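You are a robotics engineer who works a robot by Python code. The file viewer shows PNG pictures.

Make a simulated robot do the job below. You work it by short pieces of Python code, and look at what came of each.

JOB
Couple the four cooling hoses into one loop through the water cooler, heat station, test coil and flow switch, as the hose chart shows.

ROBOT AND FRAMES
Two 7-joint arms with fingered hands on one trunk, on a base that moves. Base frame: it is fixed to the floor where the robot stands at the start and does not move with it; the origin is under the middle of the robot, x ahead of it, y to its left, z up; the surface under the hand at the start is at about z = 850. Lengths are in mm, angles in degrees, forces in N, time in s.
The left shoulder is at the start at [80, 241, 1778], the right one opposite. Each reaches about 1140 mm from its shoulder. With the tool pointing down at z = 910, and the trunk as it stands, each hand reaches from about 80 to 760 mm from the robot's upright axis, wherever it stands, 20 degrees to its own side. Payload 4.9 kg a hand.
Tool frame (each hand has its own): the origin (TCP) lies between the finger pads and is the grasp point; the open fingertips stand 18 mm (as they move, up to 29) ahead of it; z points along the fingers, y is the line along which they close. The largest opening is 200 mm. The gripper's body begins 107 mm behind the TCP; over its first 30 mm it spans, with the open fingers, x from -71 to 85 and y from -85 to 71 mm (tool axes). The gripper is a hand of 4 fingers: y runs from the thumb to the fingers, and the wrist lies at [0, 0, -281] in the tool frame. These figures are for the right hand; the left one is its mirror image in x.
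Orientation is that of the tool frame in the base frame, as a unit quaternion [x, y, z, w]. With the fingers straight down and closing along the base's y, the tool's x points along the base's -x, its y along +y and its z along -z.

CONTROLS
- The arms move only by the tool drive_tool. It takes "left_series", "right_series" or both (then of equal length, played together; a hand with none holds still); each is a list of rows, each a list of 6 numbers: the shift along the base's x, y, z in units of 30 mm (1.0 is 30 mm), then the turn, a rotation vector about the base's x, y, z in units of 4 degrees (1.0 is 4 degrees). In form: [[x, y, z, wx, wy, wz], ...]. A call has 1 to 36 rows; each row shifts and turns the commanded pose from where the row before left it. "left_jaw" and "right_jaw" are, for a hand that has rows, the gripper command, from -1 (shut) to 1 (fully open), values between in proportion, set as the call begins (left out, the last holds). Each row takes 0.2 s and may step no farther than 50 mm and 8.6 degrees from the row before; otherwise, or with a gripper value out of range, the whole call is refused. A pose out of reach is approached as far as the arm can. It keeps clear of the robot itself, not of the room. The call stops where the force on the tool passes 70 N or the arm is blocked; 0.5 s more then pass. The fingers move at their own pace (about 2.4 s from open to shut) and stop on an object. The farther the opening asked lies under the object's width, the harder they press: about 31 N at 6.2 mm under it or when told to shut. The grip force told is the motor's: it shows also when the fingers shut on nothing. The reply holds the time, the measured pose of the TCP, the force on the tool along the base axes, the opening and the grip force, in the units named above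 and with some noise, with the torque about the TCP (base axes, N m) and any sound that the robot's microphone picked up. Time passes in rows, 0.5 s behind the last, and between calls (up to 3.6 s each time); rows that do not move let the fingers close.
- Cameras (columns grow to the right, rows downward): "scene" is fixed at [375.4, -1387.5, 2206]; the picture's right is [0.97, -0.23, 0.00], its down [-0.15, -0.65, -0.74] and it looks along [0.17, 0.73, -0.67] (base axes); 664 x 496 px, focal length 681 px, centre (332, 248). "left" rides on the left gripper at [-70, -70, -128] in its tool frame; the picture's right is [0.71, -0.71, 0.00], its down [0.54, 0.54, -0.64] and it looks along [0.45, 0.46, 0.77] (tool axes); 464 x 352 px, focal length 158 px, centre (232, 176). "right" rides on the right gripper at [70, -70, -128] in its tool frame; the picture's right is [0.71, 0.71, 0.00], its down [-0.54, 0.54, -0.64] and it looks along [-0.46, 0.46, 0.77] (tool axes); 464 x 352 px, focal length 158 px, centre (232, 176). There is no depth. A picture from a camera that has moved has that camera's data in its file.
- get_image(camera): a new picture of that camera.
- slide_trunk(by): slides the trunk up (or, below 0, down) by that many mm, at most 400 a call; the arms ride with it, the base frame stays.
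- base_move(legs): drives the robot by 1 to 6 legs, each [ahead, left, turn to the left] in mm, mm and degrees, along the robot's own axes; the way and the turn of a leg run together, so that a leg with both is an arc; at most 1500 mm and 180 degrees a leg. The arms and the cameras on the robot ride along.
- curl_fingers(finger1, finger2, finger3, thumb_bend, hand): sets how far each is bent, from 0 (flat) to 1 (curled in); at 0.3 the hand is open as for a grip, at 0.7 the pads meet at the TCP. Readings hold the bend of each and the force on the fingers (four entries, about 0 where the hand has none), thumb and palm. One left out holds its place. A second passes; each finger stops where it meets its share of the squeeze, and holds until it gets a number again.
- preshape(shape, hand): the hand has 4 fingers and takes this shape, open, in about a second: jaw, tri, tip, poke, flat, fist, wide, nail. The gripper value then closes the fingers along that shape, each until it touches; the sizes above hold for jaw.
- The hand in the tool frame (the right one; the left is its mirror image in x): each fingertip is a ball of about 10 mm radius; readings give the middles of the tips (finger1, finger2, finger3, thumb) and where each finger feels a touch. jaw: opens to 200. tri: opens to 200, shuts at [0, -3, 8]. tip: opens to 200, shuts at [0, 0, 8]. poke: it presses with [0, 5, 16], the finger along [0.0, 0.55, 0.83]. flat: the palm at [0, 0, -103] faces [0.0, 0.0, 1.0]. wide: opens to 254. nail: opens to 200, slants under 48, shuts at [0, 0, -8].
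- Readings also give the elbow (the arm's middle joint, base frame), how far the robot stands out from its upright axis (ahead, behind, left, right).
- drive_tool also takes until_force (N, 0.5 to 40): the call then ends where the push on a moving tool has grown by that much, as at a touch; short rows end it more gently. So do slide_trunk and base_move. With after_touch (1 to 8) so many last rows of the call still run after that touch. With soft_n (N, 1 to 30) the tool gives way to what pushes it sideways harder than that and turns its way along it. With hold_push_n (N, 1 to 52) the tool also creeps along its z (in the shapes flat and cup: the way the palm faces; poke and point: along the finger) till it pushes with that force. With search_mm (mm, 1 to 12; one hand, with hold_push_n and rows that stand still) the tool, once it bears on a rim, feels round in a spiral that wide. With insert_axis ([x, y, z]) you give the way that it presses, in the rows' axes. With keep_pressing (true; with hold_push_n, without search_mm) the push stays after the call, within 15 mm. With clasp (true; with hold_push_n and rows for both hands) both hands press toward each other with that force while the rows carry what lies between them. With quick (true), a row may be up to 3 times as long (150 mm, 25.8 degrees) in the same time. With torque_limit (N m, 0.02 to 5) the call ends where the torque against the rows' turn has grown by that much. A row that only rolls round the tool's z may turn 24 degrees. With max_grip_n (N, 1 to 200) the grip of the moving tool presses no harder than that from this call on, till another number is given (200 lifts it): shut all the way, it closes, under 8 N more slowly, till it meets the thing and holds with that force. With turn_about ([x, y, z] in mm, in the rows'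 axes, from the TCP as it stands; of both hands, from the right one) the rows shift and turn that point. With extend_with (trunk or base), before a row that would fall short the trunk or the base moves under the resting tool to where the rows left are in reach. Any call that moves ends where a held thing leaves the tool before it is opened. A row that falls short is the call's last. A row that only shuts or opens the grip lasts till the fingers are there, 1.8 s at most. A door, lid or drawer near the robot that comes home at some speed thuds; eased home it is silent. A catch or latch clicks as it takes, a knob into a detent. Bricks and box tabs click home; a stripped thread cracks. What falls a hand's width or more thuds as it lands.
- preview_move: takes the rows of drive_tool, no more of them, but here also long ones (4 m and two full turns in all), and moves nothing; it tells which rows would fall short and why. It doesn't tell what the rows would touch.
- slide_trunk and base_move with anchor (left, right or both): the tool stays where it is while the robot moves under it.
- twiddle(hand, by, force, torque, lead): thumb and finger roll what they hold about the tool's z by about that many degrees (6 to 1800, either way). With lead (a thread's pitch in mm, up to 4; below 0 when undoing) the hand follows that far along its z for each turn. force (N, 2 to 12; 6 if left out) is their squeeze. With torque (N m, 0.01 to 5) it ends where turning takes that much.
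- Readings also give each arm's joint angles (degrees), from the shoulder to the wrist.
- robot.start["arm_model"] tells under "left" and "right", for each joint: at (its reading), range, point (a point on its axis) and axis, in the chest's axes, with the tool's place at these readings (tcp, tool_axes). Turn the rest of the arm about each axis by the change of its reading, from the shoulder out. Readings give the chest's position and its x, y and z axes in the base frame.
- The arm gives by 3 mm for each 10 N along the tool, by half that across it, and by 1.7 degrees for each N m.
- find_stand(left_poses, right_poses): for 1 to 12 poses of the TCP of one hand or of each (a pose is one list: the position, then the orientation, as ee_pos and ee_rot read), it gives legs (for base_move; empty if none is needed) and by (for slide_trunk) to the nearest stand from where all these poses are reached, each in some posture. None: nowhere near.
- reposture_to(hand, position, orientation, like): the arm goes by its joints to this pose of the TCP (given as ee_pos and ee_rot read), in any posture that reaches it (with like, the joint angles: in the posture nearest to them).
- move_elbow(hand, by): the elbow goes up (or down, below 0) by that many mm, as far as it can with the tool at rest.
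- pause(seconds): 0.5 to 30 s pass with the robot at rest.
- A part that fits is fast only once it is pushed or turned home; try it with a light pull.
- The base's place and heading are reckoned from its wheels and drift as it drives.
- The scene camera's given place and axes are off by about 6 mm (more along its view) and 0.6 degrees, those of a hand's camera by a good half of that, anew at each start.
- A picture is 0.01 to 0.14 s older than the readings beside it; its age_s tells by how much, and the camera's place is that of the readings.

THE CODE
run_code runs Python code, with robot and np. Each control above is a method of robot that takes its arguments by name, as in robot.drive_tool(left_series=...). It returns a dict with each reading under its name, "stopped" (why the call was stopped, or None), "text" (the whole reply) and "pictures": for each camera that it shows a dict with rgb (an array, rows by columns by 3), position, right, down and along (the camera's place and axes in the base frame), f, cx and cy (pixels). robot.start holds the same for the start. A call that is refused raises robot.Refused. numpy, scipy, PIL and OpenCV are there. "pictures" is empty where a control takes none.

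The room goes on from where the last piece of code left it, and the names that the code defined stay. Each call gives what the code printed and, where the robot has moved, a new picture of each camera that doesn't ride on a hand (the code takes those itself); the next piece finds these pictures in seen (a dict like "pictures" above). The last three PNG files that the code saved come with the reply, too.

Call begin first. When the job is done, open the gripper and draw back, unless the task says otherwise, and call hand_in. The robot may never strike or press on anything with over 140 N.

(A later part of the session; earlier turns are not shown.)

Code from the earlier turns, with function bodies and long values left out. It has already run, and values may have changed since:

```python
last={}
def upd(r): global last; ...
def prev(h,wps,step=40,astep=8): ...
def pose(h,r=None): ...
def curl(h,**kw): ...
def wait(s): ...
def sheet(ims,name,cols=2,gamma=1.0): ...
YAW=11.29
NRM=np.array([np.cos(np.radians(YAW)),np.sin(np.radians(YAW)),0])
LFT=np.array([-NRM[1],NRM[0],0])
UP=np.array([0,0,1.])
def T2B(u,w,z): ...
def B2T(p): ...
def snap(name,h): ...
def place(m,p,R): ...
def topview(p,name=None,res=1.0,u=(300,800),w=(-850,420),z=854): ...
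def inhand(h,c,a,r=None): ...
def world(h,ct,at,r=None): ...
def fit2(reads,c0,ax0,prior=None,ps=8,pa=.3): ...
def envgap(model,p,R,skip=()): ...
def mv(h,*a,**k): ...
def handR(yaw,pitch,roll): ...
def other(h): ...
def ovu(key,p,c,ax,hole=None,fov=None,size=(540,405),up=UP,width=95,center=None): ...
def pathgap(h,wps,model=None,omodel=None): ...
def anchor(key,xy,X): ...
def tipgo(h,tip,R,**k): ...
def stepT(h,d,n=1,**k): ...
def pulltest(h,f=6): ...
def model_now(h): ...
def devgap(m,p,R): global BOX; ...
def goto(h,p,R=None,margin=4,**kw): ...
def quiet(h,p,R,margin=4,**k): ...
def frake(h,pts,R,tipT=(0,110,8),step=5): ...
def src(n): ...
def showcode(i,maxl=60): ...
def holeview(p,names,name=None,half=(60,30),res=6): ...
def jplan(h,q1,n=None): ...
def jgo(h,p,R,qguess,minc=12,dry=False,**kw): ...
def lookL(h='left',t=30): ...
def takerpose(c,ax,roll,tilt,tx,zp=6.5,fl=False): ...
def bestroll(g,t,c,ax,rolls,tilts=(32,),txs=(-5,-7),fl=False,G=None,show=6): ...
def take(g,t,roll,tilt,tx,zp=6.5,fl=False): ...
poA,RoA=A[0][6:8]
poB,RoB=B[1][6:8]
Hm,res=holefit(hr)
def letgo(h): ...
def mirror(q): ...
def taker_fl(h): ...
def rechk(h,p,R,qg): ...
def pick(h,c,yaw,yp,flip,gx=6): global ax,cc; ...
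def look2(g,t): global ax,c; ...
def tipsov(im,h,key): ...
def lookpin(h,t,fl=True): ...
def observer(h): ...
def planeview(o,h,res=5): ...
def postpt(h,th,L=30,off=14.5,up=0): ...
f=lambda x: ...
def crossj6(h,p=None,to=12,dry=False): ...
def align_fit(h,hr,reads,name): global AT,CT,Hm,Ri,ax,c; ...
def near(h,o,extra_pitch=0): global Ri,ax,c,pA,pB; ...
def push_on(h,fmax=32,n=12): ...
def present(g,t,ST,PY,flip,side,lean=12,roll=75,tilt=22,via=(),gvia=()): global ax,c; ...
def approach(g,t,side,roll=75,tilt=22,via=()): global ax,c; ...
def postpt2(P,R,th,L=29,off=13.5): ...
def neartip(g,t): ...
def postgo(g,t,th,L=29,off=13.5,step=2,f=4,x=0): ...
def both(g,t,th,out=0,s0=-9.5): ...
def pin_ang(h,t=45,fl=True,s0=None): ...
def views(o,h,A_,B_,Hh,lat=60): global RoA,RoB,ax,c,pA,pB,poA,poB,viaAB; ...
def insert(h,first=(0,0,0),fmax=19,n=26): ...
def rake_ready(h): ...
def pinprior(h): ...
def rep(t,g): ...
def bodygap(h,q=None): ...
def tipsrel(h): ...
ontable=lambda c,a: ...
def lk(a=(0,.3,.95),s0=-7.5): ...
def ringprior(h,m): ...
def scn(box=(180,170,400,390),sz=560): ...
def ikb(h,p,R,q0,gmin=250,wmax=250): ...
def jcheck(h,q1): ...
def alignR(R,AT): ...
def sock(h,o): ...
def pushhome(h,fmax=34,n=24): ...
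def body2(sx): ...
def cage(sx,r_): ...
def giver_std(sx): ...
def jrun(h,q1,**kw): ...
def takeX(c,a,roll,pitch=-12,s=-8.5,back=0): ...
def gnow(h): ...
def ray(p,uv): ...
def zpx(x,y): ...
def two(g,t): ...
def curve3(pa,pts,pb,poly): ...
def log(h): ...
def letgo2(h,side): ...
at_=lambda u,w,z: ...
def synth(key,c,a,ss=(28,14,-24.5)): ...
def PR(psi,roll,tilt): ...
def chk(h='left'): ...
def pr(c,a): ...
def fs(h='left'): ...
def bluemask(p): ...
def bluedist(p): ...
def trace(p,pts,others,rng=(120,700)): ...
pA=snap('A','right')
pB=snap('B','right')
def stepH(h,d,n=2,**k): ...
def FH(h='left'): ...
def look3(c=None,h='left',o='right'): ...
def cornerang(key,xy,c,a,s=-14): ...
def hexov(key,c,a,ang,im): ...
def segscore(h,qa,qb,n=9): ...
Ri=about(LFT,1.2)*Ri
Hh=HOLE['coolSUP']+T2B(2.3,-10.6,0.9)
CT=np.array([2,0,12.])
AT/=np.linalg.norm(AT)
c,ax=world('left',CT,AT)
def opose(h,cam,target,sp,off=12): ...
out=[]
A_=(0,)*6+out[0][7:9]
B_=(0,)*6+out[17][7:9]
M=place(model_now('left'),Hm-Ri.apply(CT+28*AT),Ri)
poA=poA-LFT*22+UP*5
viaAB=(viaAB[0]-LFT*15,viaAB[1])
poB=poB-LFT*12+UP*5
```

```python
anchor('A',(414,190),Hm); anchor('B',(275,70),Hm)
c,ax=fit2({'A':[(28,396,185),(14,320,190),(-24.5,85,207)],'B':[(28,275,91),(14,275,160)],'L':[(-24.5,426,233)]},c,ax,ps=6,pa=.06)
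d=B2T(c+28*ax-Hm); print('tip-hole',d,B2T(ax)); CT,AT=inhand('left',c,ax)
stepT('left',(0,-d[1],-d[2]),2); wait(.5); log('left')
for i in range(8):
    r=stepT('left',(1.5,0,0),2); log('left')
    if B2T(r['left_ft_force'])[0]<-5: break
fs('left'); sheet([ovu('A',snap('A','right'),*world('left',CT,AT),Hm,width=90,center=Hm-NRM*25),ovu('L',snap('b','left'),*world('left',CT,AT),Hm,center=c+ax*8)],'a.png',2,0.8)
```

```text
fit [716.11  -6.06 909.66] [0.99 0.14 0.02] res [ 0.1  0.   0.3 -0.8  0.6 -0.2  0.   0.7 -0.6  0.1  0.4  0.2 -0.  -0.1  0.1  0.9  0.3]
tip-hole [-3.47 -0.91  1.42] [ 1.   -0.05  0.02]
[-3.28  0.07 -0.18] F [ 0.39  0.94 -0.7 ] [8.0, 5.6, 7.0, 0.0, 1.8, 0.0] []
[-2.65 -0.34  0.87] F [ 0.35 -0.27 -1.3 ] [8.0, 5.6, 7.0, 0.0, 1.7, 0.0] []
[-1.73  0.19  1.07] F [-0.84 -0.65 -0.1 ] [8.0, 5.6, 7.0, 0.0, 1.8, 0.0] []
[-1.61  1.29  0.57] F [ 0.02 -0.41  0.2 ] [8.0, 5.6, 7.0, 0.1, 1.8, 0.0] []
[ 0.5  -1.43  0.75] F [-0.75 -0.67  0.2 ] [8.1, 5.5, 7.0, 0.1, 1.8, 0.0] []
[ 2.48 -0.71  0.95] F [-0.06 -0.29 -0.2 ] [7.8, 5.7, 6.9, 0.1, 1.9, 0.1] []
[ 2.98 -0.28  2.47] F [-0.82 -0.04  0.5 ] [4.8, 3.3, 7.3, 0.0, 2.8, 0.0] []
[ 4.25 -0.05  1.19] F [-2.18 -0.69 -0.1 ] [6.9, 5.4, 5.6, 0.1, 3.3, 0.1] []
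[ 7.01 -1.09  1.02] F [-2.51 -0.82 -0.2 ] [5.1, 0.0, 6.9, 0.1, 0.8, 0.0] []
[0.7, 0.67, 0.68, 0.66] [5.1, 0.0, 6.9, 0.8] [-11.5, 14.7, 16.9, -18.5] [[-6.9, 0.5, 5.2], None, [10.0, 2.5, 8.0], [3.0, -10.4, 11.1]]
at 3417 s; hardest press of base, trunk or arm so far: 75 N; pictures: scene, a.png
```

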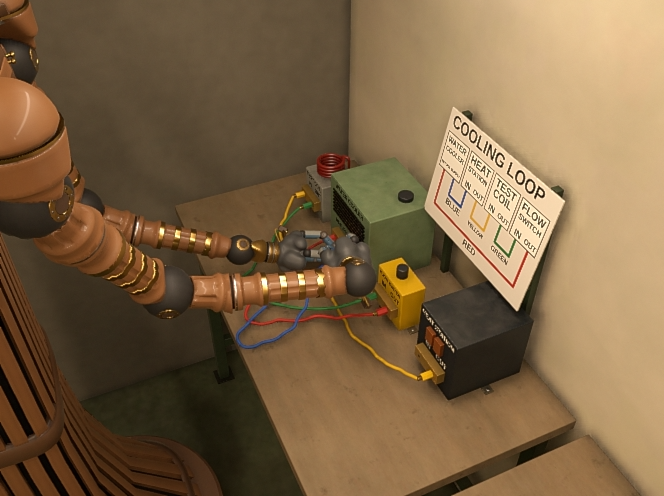

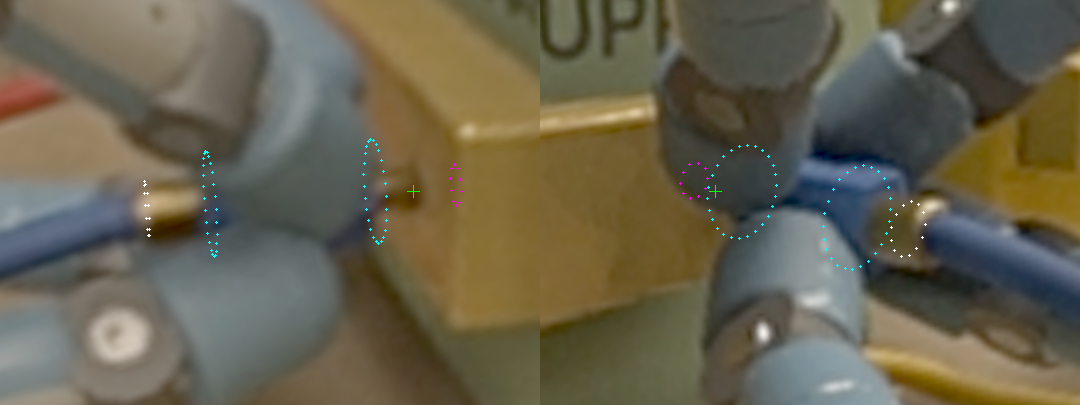

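```python
print(last['left_fingertips'])
curl('left',finger2=0.665); fs('left'); print(last['left_fingertips'])
for b2_,bt_ in ((0.68,0.676),(0.692,0.685)):
    curl('left',finger2=b2_,thumb_bend=bt_); fs('left'); print(last['left_fingertips'],B2T(last['left_ft_force']))
sheet([ovu('A',snap('A','right'),*world('left',CT,AT),Hm,width=90,center=Hm-NRM*25),ovu('L',snap('b','left'),*world('left',CT,AT),Hm,center=c+ax*8)],'a.png',2,0.8)
```

```text
[[-11.5, 0.0, 5.0], [9.4, 16.9, 8.9], [14.7, 1.7, 8.9], [0.5, -18.5, 7.6]]
[0.7, 0.65, 0.68, 0.67] [4.9, 0.6, 4.8, 0.4] [-12.8, 14.8, 20.3, -18.1] [[-8.0, 0.4, 5.1], [-0.3, 13.2, 6.5], [8.4, 1.1, 8.5], [2.4, -10.5, 12.3]]
[[-12.8, 0.4, 4.7], [-1.1, 20.3, 9.2], [14.8, 2.2, 8.4], [0.0, -18.1, 9.4]]
[0.7, 0.66, 0.68, 0.67] [5.3, 1.4, 5.1, 0.4] [-13.5, 13.6, 19.7, -18.1] [[-8.2, -0.2, 4.4], [-1.8, 10.5, 7.3], [9.1, 0.7, 7.9], [1.7, -10.5, 11.8]]
[[-13.5, -2.8, 5.3], [0.4, 19.7, 10.5], [13.6, 3.2, 8.2], [0.0, -18.1, 9.4]] [-1.73  1.06 -0.2 ]
[0.7, 0.65, 0.68, 0.67] [6.3, 5.9, 4.9, 6.6] [-13.1, 14.2, 17.6, -13.7] [[-7.8, 0.3, 4.9], [-2.2, 10.8, 9.7], [9.5, 1.8, 7.0], [0.8, -8.1, 9.1]]
[[-13.1, -0.6, 4.9], [-1.0, 17.6, 12.6], [14.2, 4.2, 9.7], [0.7, -13.7, 6.0]] [-1.84 -1.06 -0.4 ]
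at 3420 s; hardest press of base, trunk or arm so far: 75 N; pictures: scene, a.png
```

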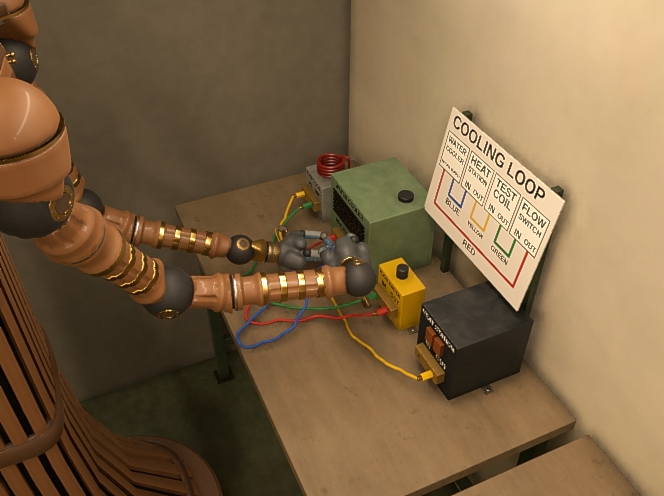

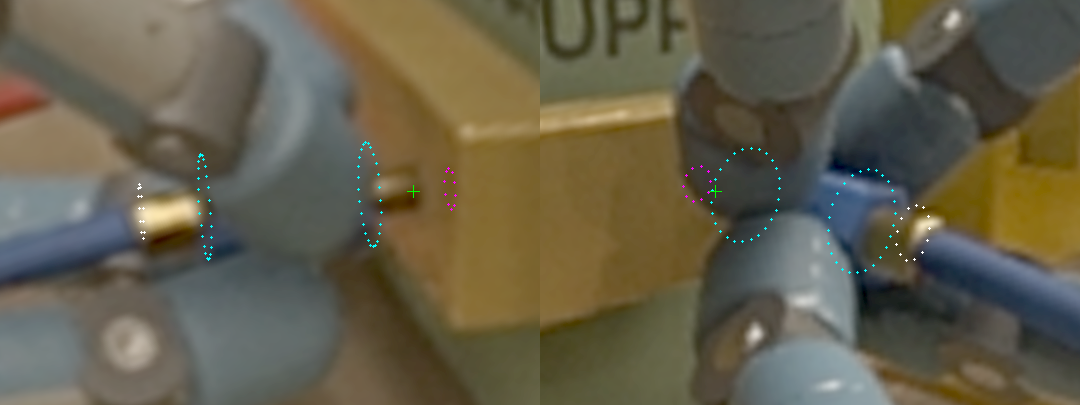

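```python
stepT('left',(0,0,1.2),2); curl('left',finger1=0.73,finger3=0.72); fs('left'); print(last['left_fingertips']); log('left')
ok=insert('left',(0,0,0),fmax=21,n=14); print(ok); fs('left')
sheet([ovu('A',snap('A','right'),Hm-NRM*14,NRM,Hm,width=90,center=Hm-NRM*25),ovu('L',snap('b','left'),Hm-NRM*14,NRM,Hm,center=Hm-NRM*20)],'a.png',2,0.8)
```

```text
[0.67, 0.65, 0.68, 0.68] [8.9, 6.1, 8.6, 4.4] [-15.0, 12.9, 18.2, -16.3] [[-10.4, 2.2, 11.0], [-3.1, 11.1, 10.5], [7.6, 1.4, 9.3], [1.8, -8.9, 11.2]]
[[-15.0, -0.1, 11.3], [-1.3, 18.2, 13.3], [12.9, 3.3, 9.6], [-0.2, -16.3, 9.0]]
[6.1  0.09 1.13] F [-4.79  0.55  1.3 ] [8.9, 6.1, 8.6, 0.0, 4.4, 0.0] []
[ 7.96 -0.28  1.53] F [-4.49 -1.04  1.  ] [8.4, 6.6, 9.3, 0.1, 5.0, 0.0] []
[8.62 0.41 1.69] F [-6.39 -0.36  0.7 ] [8.5, 6.7, 9.2, 0.0, 5.4, 0.1] []
[8.88 0.17 1.84] F [-9.14  1.72  0.  ] [9.1, 6.9, 9.0, 0.1, 5.7, 0.0] []
[ 9.27 -1.95  4.04] F [-12.98   0.35   0.9 ] [9.2, 7.4, 10.0, 0.1, 6.6, 0.1] []
[ 9.7  -1.89  4.06] F [-14.36   0.11   0.8 ] [9.0, 7.6, 10.5, 0.0, 6.7, 0.0] []
[11.44 -0.24  4.44] F [-15.1    1.49   0.6 ] [9.5, 7.5, 10.2, 0.1, 7.1, 0.0] []
[11.65 -0.26  4.65] F [-14.18   0.49  -0.2 ] [9.6, 7.7, 10.0, 0.1, 6.4, 0.0] []
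[11.77 -0.18  4.75] F [-14.3    0.41  -0.7 ] [9.5, 7.8, 10.0, 0.0, 6.3, 0.0] []
[11.89 -0.1   4.75] F [-14.79  -0.52  -0.9 ] [9.6, 7.9, 10.2, 0.0, 6.2, 0.0] ['left hand out of reach, approached as far as the arm can: row 1 (row 1: joint 1 at its end (1 is at the shoulder); short by 3.0 mm and 0.0 degrees)']
[11.89 -0.1   4.85] F [-15.38  -0.4   -0.9 ] [9.6, 7.8, 10.0, 0.0, 6.2, 0.0] []
[13.63 -0.08  4.58] F [-14.79  -0.01  -1.2 ] [9.7, 7.8, 9.9, 0.0, 6.0, 0.1] []
[13.75  0.05  5.  ] F [-15.32  -0.61  -1.7 ] [9.9, 8.0, 9.6, 0.0, 5.3, 0.0] []
[13.84 -0.02  4.98] F [-14.24   1.21  -2.  ] [9.9, 7.9, 9.7, 0.0, 5.5, 0.2] []
[14.16  1.09  4.8 ] F [-15.59  -0.97  -2.3 ] [9.8, 8.2, 9.8, 0.1, 5.1, 0.0] []
False
[0.66, 0.64, 0.68, 0.68] [9.8, 8.2, 9.8, 5.1] [-15.3, 13.0, 18.9, -14.3] [[-10.4, 5.7, 11.3], [-2.6, 11.9, 10.9], [7.7, 2.3, 9.3], [1.2, -7.0, 10.0]]
at 3430 s; hardest press of base, trunk or arm so far: 75 N; pictures: scene, a.png
```

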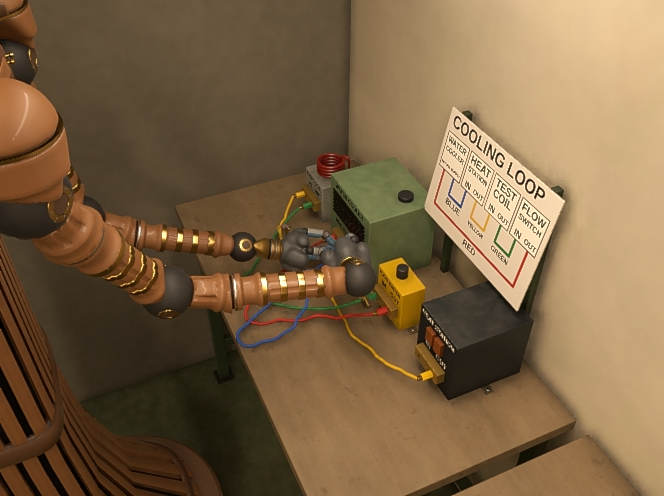

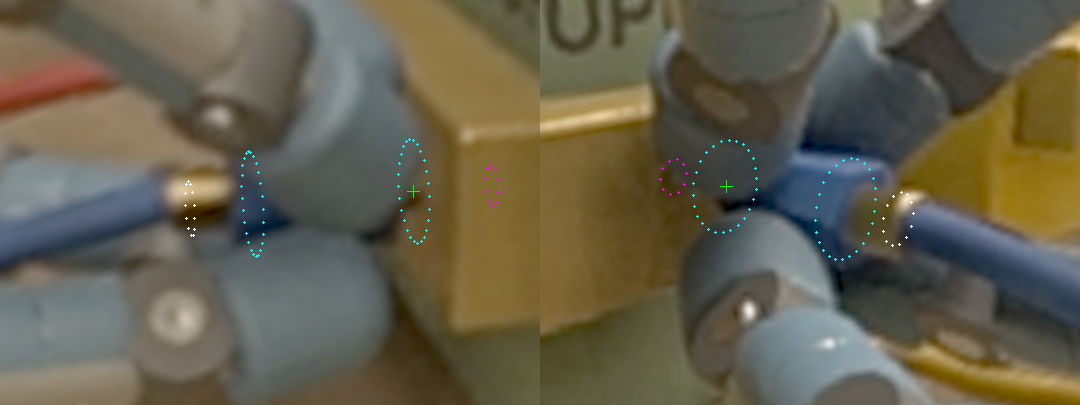

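```python
def lookA(c=None,w=90): 
    c=Hm-NRM*18 if c is None else c
    return [ovu('A',snap('A','right'),c,NRM,Hm,width=w,center=Hm-NRM*25),ovu('L',snap('b','left'),c,NRM,Hm,center=Hm-NRM*25)]
print(last['left_joint angles'],last['left_fingertips'])
for i in range(6):
    stepT('left',(-1.5,0,-0.6),2); log('left')
    if B2T(last['left_ft_force'])[0]>-5: break
wait(.5); log('left'); fs('left'); print(last['left_joint angles'],last['left_fingertips'],B2T(last['left_elbow']))
sheet(lookA(),'a.png',2,0.8)
```

```text
[-103.5, -8.0, 88.1, 72.4, -123.9, -1.3, -2.4] [[-15.3, 3.1, 11.3], [-1.2, 18.9, 12.9], [13.0, 4.6, 8.5], [0.1, -14.3, 8.0]]
[14.24  0.98  4.6 ] F [-13.81  -1.22  -1.4 ] [9.7, 8.0, 9.9, 0.0, 5.6, 0.0] []
[14.02  0.88  4.39] F [-10.43  -0.67   0.  ] [9.0, 7.1, 10.2, 0.1, 6.0, 0.1] []
[13.17 -0.35  4.38] F [-7.86 -0.57  1.  ] [8.4, 6.6, 9.8, 0.1, 6.2, 0.1] []
[12.88 -0.24  4.29] F [-4.16 -1.92  1.6 ] [7.7, 6.6, 9.3, 0.0, 5.5, 0.1] []
[12.87 -0.36  4.29] F [-2.9  -1.77  1.3 ] [7.7, 6.6, 9.2, 0.0, 5.4, 0.0] []
[0.66, 0.64, 0.68, 0.68] [7.7, 6.6, 9.2, 5.4] [-15.3, 12.6, 18.9, -14.3] [[-10.1, 4.6, 11.0], [-2.0, 12.4, 10.7], [7.6, 2.4, 8.6], [2.2, -7.4, 9.9]]
[-102.7, -8.6, 86.3, 72.3, -123.5, -2.4, -2.0] [[-15.3, 3.1, 11.3], [-1.2, 18.9, 12.9], [12.6, 2.3, 9.2], [0.1, -14.3, 8.0]] [  72.21   13.83 1160.7 ]
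at 3433 s; hardest press of base, trunk or arm so far: 75 N; pictures: scene, a.png
```

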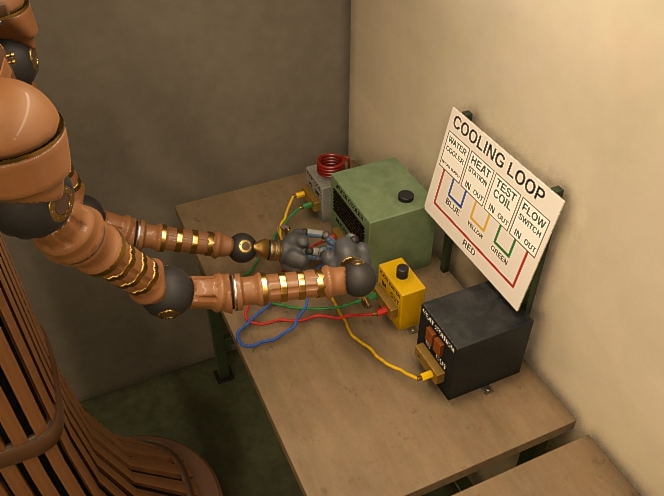

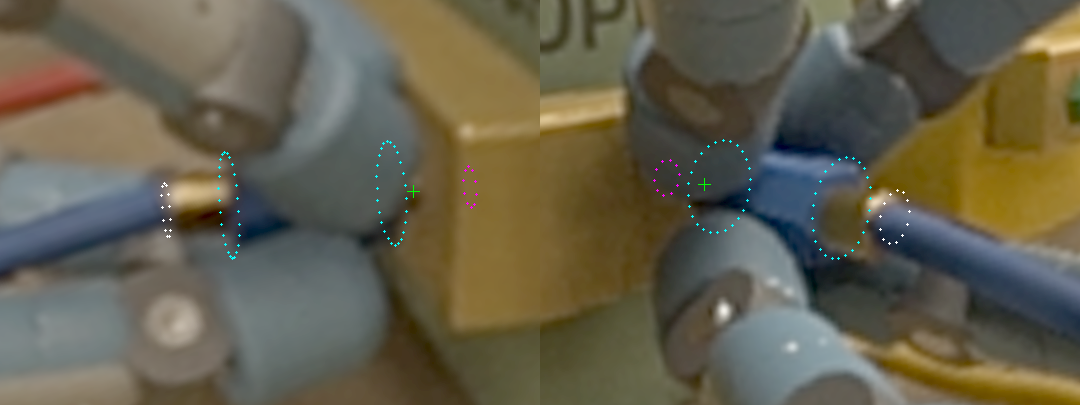

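```python
curl('left',finger1=.645,finger2=.64,finger3=.645,thumb_bend=.645); fs('left'); log('left'); ims=lookA()
Rp=handR(YAW-2,-9,135); pc=Hm-NRM*34; pp=pc-Rp.apply([0,0,8]); P,R=pose('left')
print(envgap(model_now('left'),pp,Rp),B2T(P+R.apply([0,0,8])-Hm),prev('left',[(pp,Rp),(pp+NRM*10,Rp)])[:200])
r=quiet('left',Hm-NRM*22-R.apply([0,0,8]),R,step=2,until_force=3); print(r['stopped']); log('left')
r=quiet('left',pp,Rp,step=2,astep=2,until_force=3); print(r['stopped'],r['left_joint angles']); wait(.5); fs('left'); P,R=pose('left'); print(B2T(P+R.apply([0,0,8])-Hm))
sheet(ims+lookA(),'a.png',2,0.8)
```

```text
[0.64, 0.63, 0.64, 0.67] [0.1, 0.0, 0.0, 4.2] [-19.8, 23.6, 26.2, -17.5] [None, None, None, [6.3, -18.7, 19.9]]
[12.58  3.49  4.18] F [-3.96  1.1   2.5 ] [0.1, 0.0, 0.0, 0.1, 4.2, 0.0] []
(12.1, 6, 11) [-18.38   4.84   3.16] every row is in reach
left fingertips at the last pose, as now bent (base frame): [[723.0, 5.0, 891.0], [725.0, -25.0, 889.0], [731.0, -24.0, 921.0], [725.0, 6.0, 920.0]]
stopped in row 4 (left hand): the force on the tool changed by as much as was asked; the c [ 705.66 -144.55  912.9 ] [-1.6, 0.4, -0.5]
stopped in row 4 (left hand): the force on the tool changed by as much as was asked; the commanded pose now lies on the row's line, as far along as the tool got
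[11.59 -1.05  2.7 ] F [-1.49  0.71 -0.5 ] [0.0, 0.0, 0.0, 0.1, 1.0, 0.0] ["stopped in row 4 (left hand): the force on the tool changed by as much as was asked; the commanded pose now lies on the row's line, as far along as the tool got"]
None [-91.7, 0.7, 80.5, 66.4, -142.3, -17.8, 9.8]
[0.64, 0.64, 0.64, 0.67] [0.1, 0.1, 0.0, 0.1] [-25.0, 23.8, 23.3, -20.5] None
[-33.91  -0.5   -0.78]
at 3439 s; hardest press of base, trunk or arm so far: 75 N; pictures: scene, a.png
```

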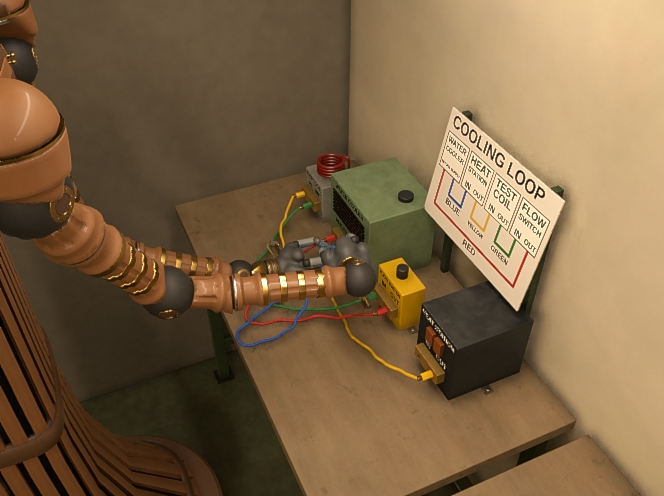

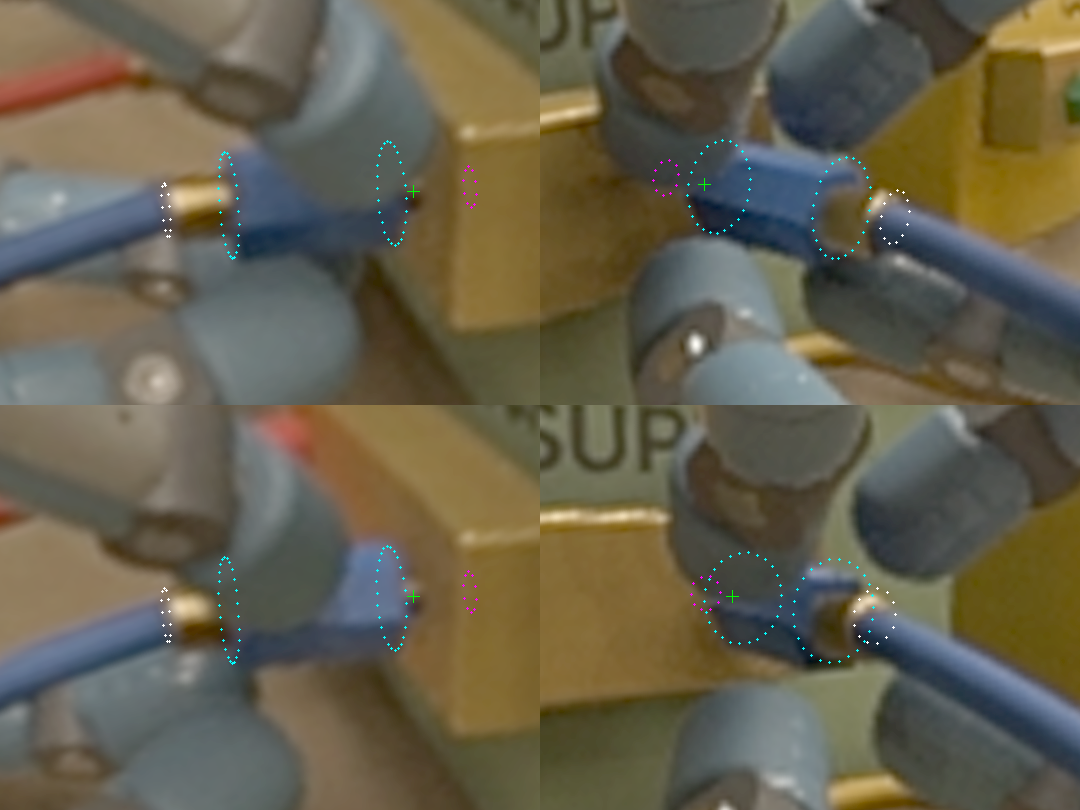

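```python
curl('left',finger1=.67,finger2=.67,finger3=.67,thumb_bend=.67); fs('left')
curl('left',finger1=.8,finger2=.8,finger3=.8,thumb_bend=.8); wait(.5); fs('left'); print(last['left_fingertips'])
CT,AT=inhand('left',Hm-NRM*18,NRM); print(CT,AT); ims=lookA()
ok=pushhome('left',fmax=30,n=18); print(ok,last['left_joint angles']); fs('left')
sheet(ims+lookA(Hm-NRM*14),'a.png',2,0.8)
```

```text
[0.67, 0.67, 0.67, 0.67] [0.3, 0.0, 2.0, 2.0] [-17.7, 17.1, 17.9, -16.6] [[-8.0, 1.9, 12.1], None, [8.3, -2.3, 8.9], [1.7, -9.4, 8.7]]
[0.69, 0.67, 0.68, 0.69] [8.8, 12.1, 10.8, 17.7] [-12.9, 15.9, 17.4, -12.8] [[-7.9, 1.2, 10.6], [-0.3, 11.2, 11.5], [10.3, 0.1, 8.5], [1.7, -7.2, 9.5]]
[[-12.9, 1.8, 7.3], [1.6, 17.4, 9.1], [15.9, 1.1, 8.6], [0.7, -12.8, 9.2]]
[ 2.78 -1.36 23.48] [ 0.09 -0.14  0.99]
[10.2  -0.04 -0.1 ] F [-3.69  1.45  4.7 ] [9.4, 12.8, 10.9, 0.1, 18.2, 0.0] []
[10.43  0.   -0.21] F [-9.96 -0.36  2.8 ] [10.5, 14.7, 11.6, 0.0, 18.4, 0.0] []
[10.52 -0.09 -0.23] F [-12.36   0.43   3.2 ] [11.3, 15.2, 11.9, 0.0, 18.9, 0.1] []
[ 9.97  0.16 -0.57] F [-17.47   1.86   3.5 ] [12.5, 16.5, 12.5, 0.1, 20.2, 0.0] []
[10.3   0.21 -0.53] F [-23.04   0.01   1.9 ] [14.0, 18.8, 13.2, 0.0, 20.6, 0.0] []
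[10.51  0.22 -0.82] F [-25.06   1.64   2.9 ] [14.2, 19.1, 13.6, 0.1, 21.7, 0.1] []
[10.98  1.07 -0.49] F [-31.32  -0.58   2.2 ] [15.8, 20.7, 14.7, 0.0, 21.6, 0.0] []
False [-78.8, 1.9, 69.8, 65.8, -147.9, -16.5, 13.6]
[0.7, 0.67, 0.68, 0.69] [15.8, 20.7, 14.7, 21.6] [-12.8, 16.3, 17.7, -12.4] [[-8.8, 2.3, 9.6], [-0.3, 11.8, 10.7], [9.6, 0.2, 8.2], [1.4, -6.1, 9.1]]
at 3446 s; hardest press of base, trunk or arm so far: 75 N; pictures: scene, a.png
```

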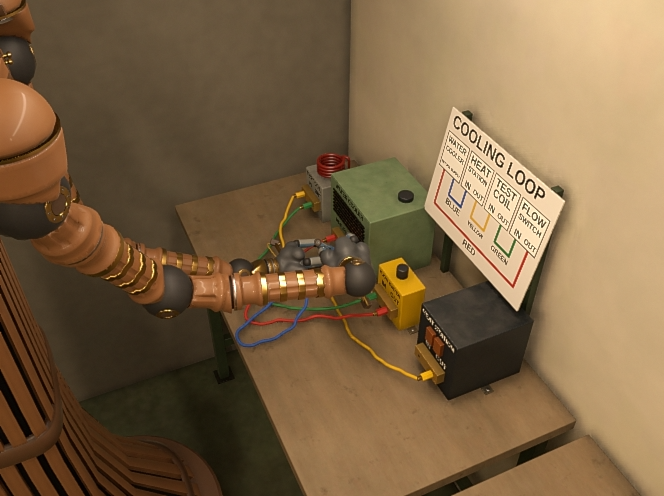

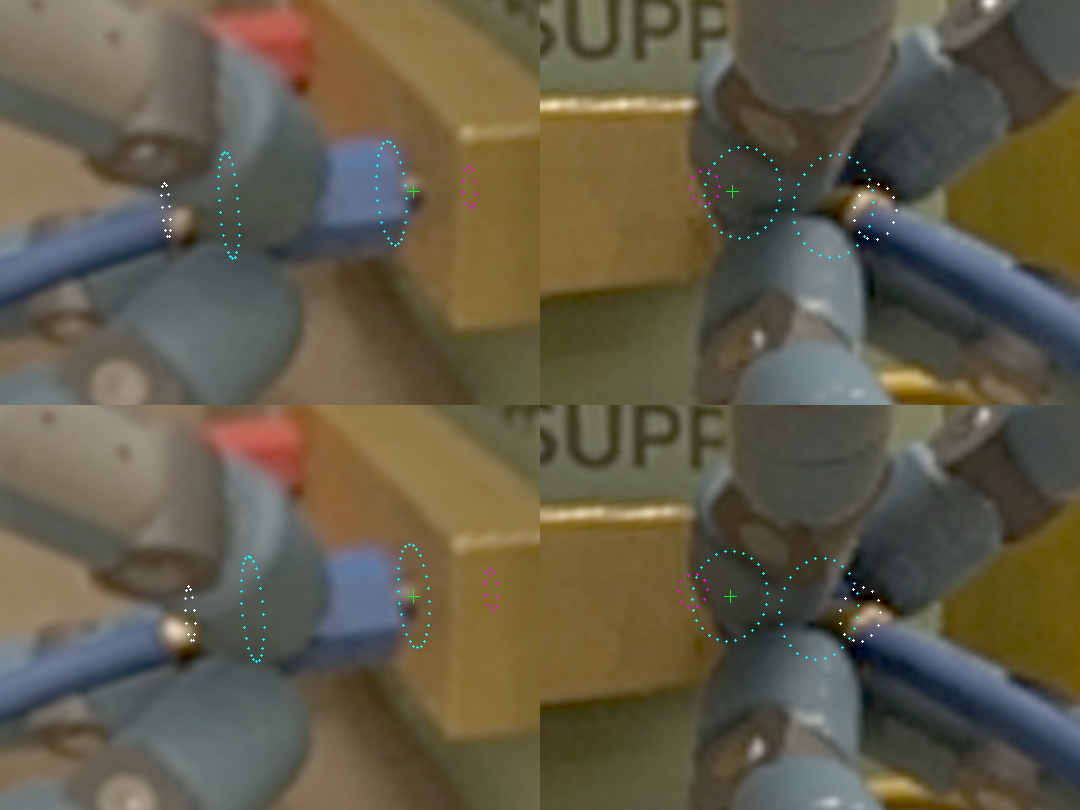

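```python
for i in range(5):
    stepT('left',(-1.5,0,0),2); log('left')
    if B2T(last['left_ft_force'])[0]>-13: break
for i in range(3):
    r=stepT('left',(0,0,1.2),3); log('left')
    if 'snap' in r['text']: break
wait(.5); log('left'); fs('left')
sheet(lookA(),'a.png',2,0.8)
```

```text
[10.96  0.95 -0.52] F [-29.44   1.7    4.1 ] [15.0, 19.9, 14.4, 0.0, 22.0, 0.0] []
[10.75  0.89 -0.52] F [-23.73   1.17   4.1 ] [13.8, 18.7, 13.7, 0.0, 21.8, 0.1] []
[10.55  0.93 -0.42] F [-17.75  -0.03   4.5 ] [12.5, 18.0, 13.2, 0.0, 20.2, 0.0] []
[10.   -0.77 -0.49] F [-14.06   1.07   3.2 ] [11.8, 16.8, 12.0, 0.0, 19.8, 0.0] []
[ 9.69 -0.74 -0.27] F [-8.28 -0.08  0.6 ] [10.3, 15.6, 11.0, 0.0, 17.9, 0.1] []
[ 9.89 -0.81  1.21] F [-6.16 -0.2  -2.1 ] [10.8, 16.4, 10.1, 0.1, 16.8, 0.1] []
[ 9.89 -0.76  1.58] F [-5.9   0.57 -3.7 ] [11.5, 17.0, 9.8, 0.0, 16.3, 0.1] []
[12.16  0.42  0.88] F [-6.41  0.57 -3.9 ] [11.7, 17.2, 9.8, 0.1, 16.1, 0.0] []
[12.16  0.34  0.86] F [-7.14 -0.   -4.5 ] [11.7, 17.2, 9.7, 0.0, 16.1, 0.1] []
[0.69, 0.66, 0.68, 0.69] [11.7, 17.2, 9.7, 16.1] [-13.5, 16.5, 17.6, -11.8] [[-8.1, 2.1, 9.7], [-0.1, 11.7, 10.7], [9.2, 2.2, 7.5], [1.0, -4.6, 8.7]]
at 3452 s; hardest press of base, trunk or arm so far: 75 N; pictures: scene, a.png
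```

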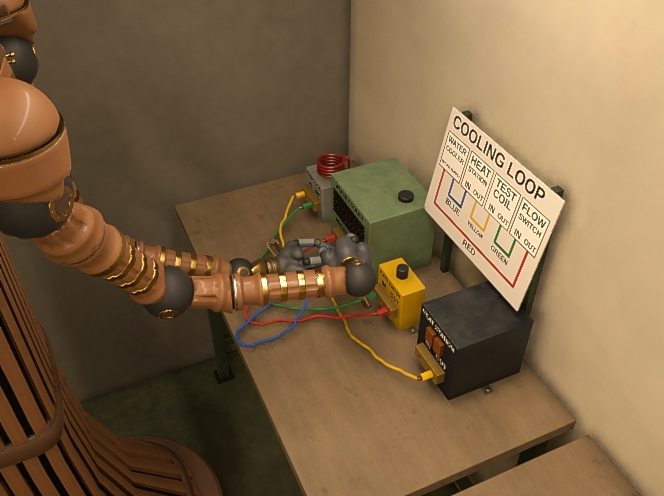

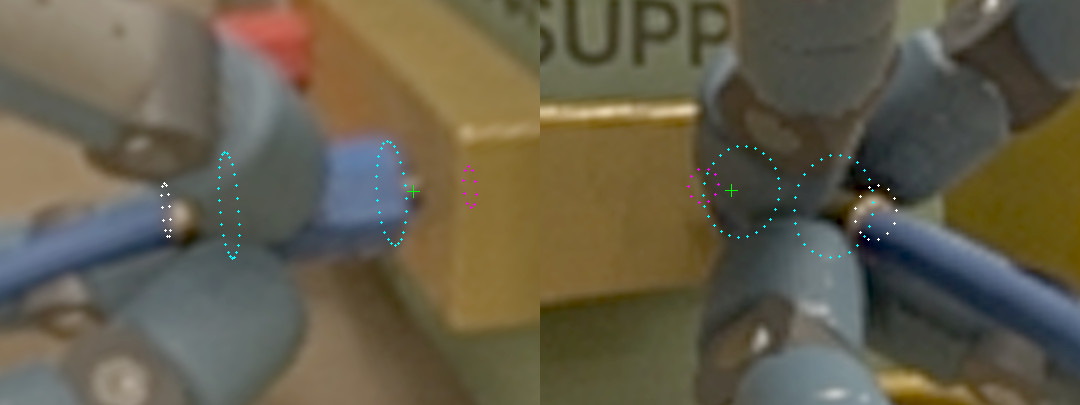

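```python
def turnH(h,axis,deg,pt,n=4,d=(0,0,0)):
    P,R=pose(h); w=np.array(axis)*deg/4/n
    return upd(robot.drive_tool(**{h+'_series':[list(map(float,T2B(*d)/30/n))+list(map(float,w))]*n},turn_about=[float(x) for x in pt-P]))
r=turnH('left',LFT,4,Hm+NRM*0,4,(0,0,-0.8)); wait(.5); log('left'); fs('left'); print(last['left_ft_torque'],B2T(world('left',CT,AT)[1]))
sheet(lookA(),'a.png',2,0.8)
```

```text
[ 9.65 -0.05  1.35] F [-4.37 -0.45 -5.  ] [10.4, 16.2, 9.2, 0.1, 15.3, 0.0] []
[0.69, 0.66, 0.68, 0.69] [10.4, 16.2, 9.2, 15.3] [-14.1, 16.5, 17.6, -11.8] [[-8.0, 2.6, 11.1], [-0.1, 11.8, 11.9], [8.4, 1.7, 9.1], [0.5, -4.1, 8.8]]
[-0.01, 0.19, -0.02] [ 1.   -0.01 -0.07]
at 3454 s; hardest press of base, trunk or arm so far: 75 N; pictures: scene, a.png
```

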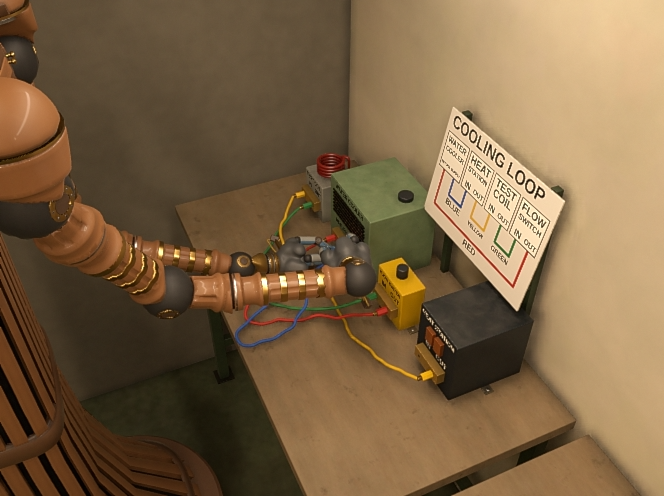

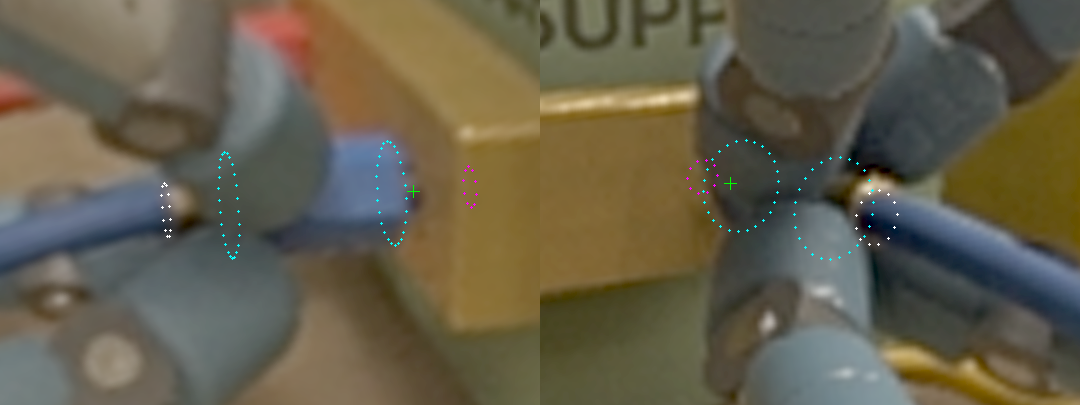

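```python
for i in range(4):
    stepT('left',(0,0,-0.8),2); wait(.5); log('left')
    if B2T(last['left_ft_force'])[2]>-1.5: break
ims=lookA()
ok=pushhome('left',fmax=27,n=12); print(ok,last['left_joint angles']); fs('left')
sheet(ims+lookA(Hm-NRM*14),'a.png',2,0.8)
```

```text
[ 9.63 -0.21  1.01] F [-3.33 -0.86 -2.2 ] [9.8, 15.4, 9.2, 0.1, 15.8, 0.0] []
[ 9.58 -0.13  0.52] F [-3.02 -0.31 -2.8 ] [9.1, 14.9, 9.4, 0.0, 15.6, 0.0] []
[ 9.58 -0.13  0.62] F [-3.43  0.18 -2.8 ] [9.0, 14.8, 9.4, 0.0, 15.6, 0.0] []
[ 9.91 -1.14 -0.16] F [-3.47 -0.53 -0.5 ] [8.8, 14.4, 10.0, 0.0, 16.4, 0.0] []
[ 9.93 -1.05 -0.36] F [-6.35 -1.18 -1.4 ] [9.0, 15.0, 10.2, 0.0, 16.8, 0.0] []
[10.77  0.15 -0.31] F [-12.71   1.21   0.9 ] [10.3, 15.2, 11.2, 0.0, 18.9, 0.1] []
[11.2   0.27 -0.61] F [-19.95   1.23   1.8 ] [12.2, 17.1, 12.4, 0.0, 20.5, 0.1] []
[12.89  0.03 -1.64] F [-22.65   1.46   3.2 ] [12.6, 17.9, 13.4, 0.1, 20.7, 0.1] []
[13.97  0.42  0.12] F [-19.02  -0.28   0.1 ] [12.4, 18.2, 12.5, 0.0, 19.3, 0.0] ['heard: snap']
True [-78.9, -0.4, 66.7, 70.3, -117.5, -13.0, -13.7]
[0.69, 0.66, 0.68, 0.69] [12.4, 18.2, 12.5, 19.3] [-14.0, 15.3, 18.4, -10.3] [[-9.0, 1.6, 8.9], [-0.1, 12.1, 10.9], [9.2, 2.2, 7.9], [1.4, -4.4, 9.1]]
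at 3462 s; hardest press of base, trunk or arm so far: 75 N; pictures: scene, a.png
```

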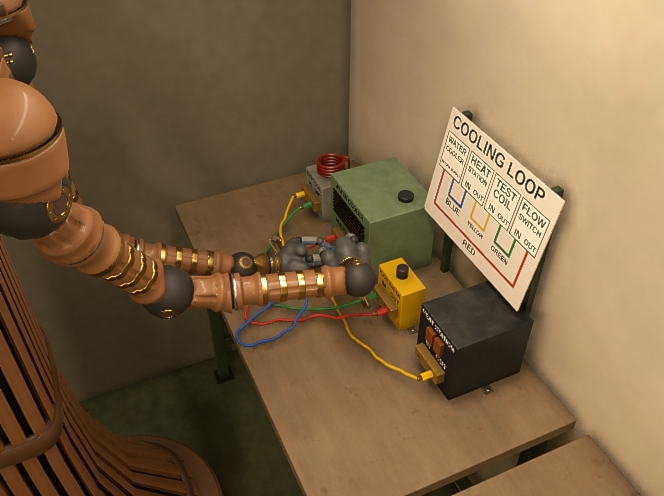

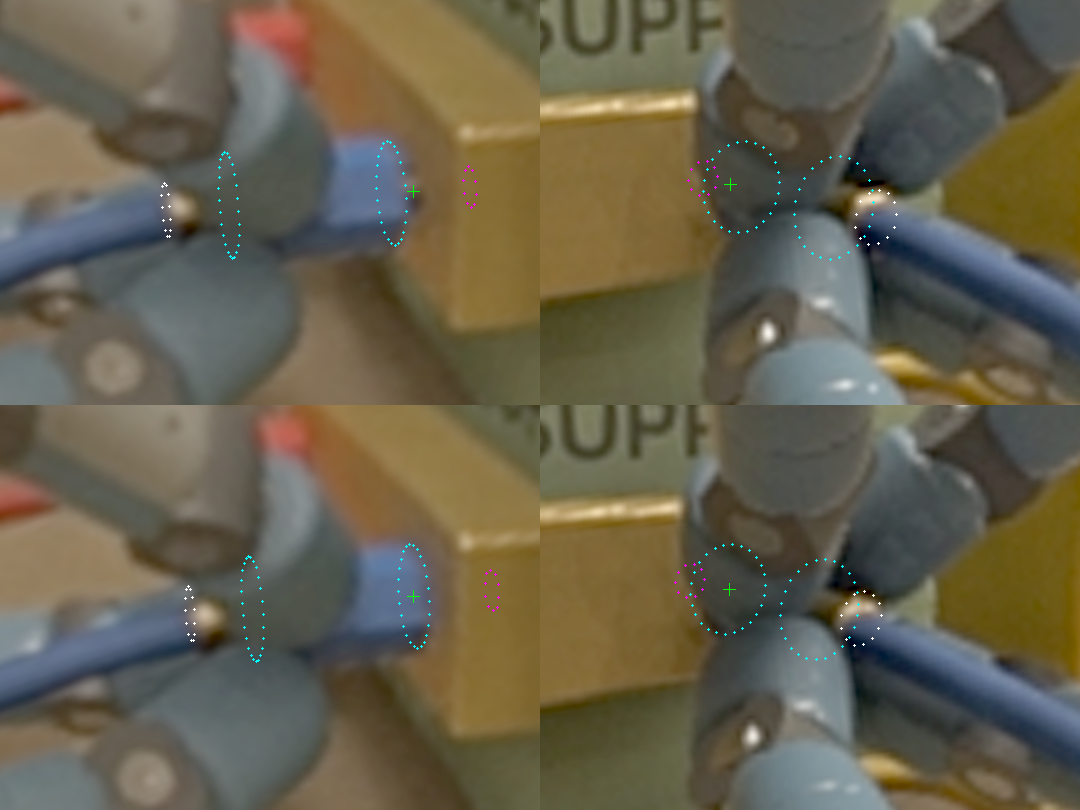

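```python
ok=pulltest('left'); print(ok); fs('left'); ims=lookA(Hm-NRM*14)
if B2T(last['left_ft_force'])[0]>3: stepT('left',(1.5,0,0),2); log('left')
Rr=handR(YAW+15,-15,-135); P,R=pose('right'); wr=[(P-LFT*80+UP*25-NRM*40,R),(T2B(590,-480,1040),Rr)]
print(prev('right',wr)[:100],pathgap('right',wr,None,place(model_now('left'),*pose('left'))))
for p_,R_ in wr: r=goto('right',p_,R_,step=12); fs('right')
sheet(ims,'a.png',2,0.8)
```

```text
[13.74  0.22 -0.02] F [-12.69  -1.24   0.4 ] [10.6, 16.6, 12.0, 0.0, 18.7, 0.0] []
[13.43  0.26  0.29] F [-5.94  0.88  0.4 ] [9.3, 14.7, 10.3, 0.0, 17.4, 0.0] []
[14.79  0.39  0.49] F [-3.06 -1.02 -3.2 ] [8.7, 14.5, 9.4, 0.0, 15.6, 0.0] []
[14.68  0.45  0.84] F [ 0.73  0.57 -3.2 ] [8.3, 13.7, 8.7, 0.1, 15.1, 0.0] []
[13.62  0.69  1.02] F [ 2.28 -1.37 -2.6 ] [6.8, 12.4, 8.5, 0.0, 14.5, 0.0] []
[10.87  0.69  2.4 ] F [1.45 0.12 2.3 ] [3.4, 10.0, 0.1, 0.0, 0.0, 0.0] []
[10.73  0.52  2.53] F [2.96 1.55 2.1 ] [3.4, 9.6, 0.0, 0.0, 0.0, 0.0] []
[10.4   0.35  2.78] F [5.   0.02 2.  ] [3.6, 9.1, 0.1, 0.0, 0.0, 0.1] []
[9.95 1.15 2.61] F [ 9.47 -1.08  1.2 ] [3.5, 8.5, 0.0, 0.0, 0.0, 0.0] []
True
[0.7, 0.66, 0.7, 0.69] [3.5, 8.5, 0.0, 0.0] [-12.2, 14.1, 18.8, -5.7] [[-5.9, 4.3, 6.2], [0.1, 12.2, 9.3], None, None]
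[10.1   0.92  3.01] F [ 6.96 -0.37  1.  ] [3.6, 9.2, 0.0, 0.1, 0.1, 0.1] []
every row is in reach
right fingertips at the last pose, as now bent (base frame): [[680.0, -361.0,  ((39.6, 9, 1), 48.6)
[0.71, 0.63, 0.7, 0.7] [0.1, 7.3, 8.8, 0.0] [9.6, -11.1, 20.9, -12.7] [None, [0.1, 16.0, 11.9], [-8.0, -0.5, 7.7], None]
[0.71, 0.63, 0.7, 0.7] [0.1, 7.1, 9.1, 0.0] [9.6, -11.1, 21.1, -12.7] [None, [0.1, 15.9, 11.8], [-7.6, -1.1, 8.1], None]
at 3474 s; hardest press of base, trunk or arm so far: 75 N; pictures: scene, a.png
```

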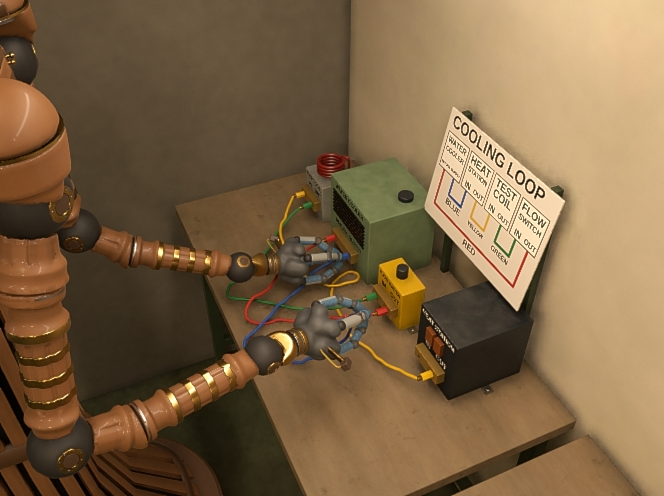

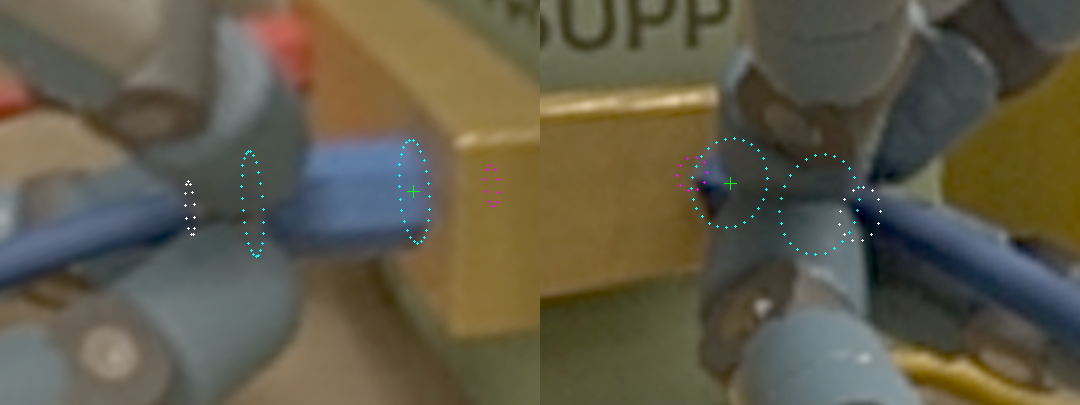

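```python
letgo2('left',+0.3); fs('left'); im=[snap('b','left')]
r=stepT('left',(-10,0,75),12,until_force=3); log('left'); wait(.5); im.append(snap('b','left')); fs('left'); fs('right'); print(last['left_joint angles'])
sheet(im,'a.png',2,0.8); topview(snap('s','scene'),'t.png',res=1.0,u=(280,900),w=(-850,320))
```

```text
[10.2   0.42  3.24] F [3.98 1.55 0.1 ] [3.9, 9.2, 0.1, 0.1, 0.0, 0.0] []
[10.82 -0.45  1.51] F [ 0.45 -0.29  0.  ] [0.0, 0.1, 0.1, 0.0, 0.0, 0.0] []
[-1.89  1.18  3.35] F [0.63 0.08 1.8 ] [0.0, 0.0, 0.0, 0.0, 0.1, 0.1] []
[-52.84   5.9    9.97] F [ 1.73 -0.55  2.  ] [0.1, 0.1, 0.1, 0.0, 0.0, 0.1] []
None
[0.6, 0.6, 0.6, 0.6] [0.1, 0.0, 0.0, 0.1] [-34.1, 35.2, 35.1, -34.9] None
[-61.69   3.55  83.87] F [-0.53  0.41 -0.4 ] [0.0, 0.0, 0.0, 0.0, 0.0, 0.0] []
[0.6, 0.6, 0.6, 0.6] [0.1, 0.1, 0.0, 0.0] [-34.1, 35.2, 35.1, -34.9] None
[0.71, 0.63, 0.7, 0.7] [0.1, 7.2, 9.3, 0.1] [9.6, -11.1, 21.1, -12.7] [None, [0.3, 15.8, 12.1], [-7.4, -0.9, 7.7], None]
[-71.7, -19.8, 38.8, 95.3, -69.0, -31.8, -46.9]
at 3487 s; hardest press of base, trunk or arm so far: 75 N; pictures: scene, a.png, t.png
```

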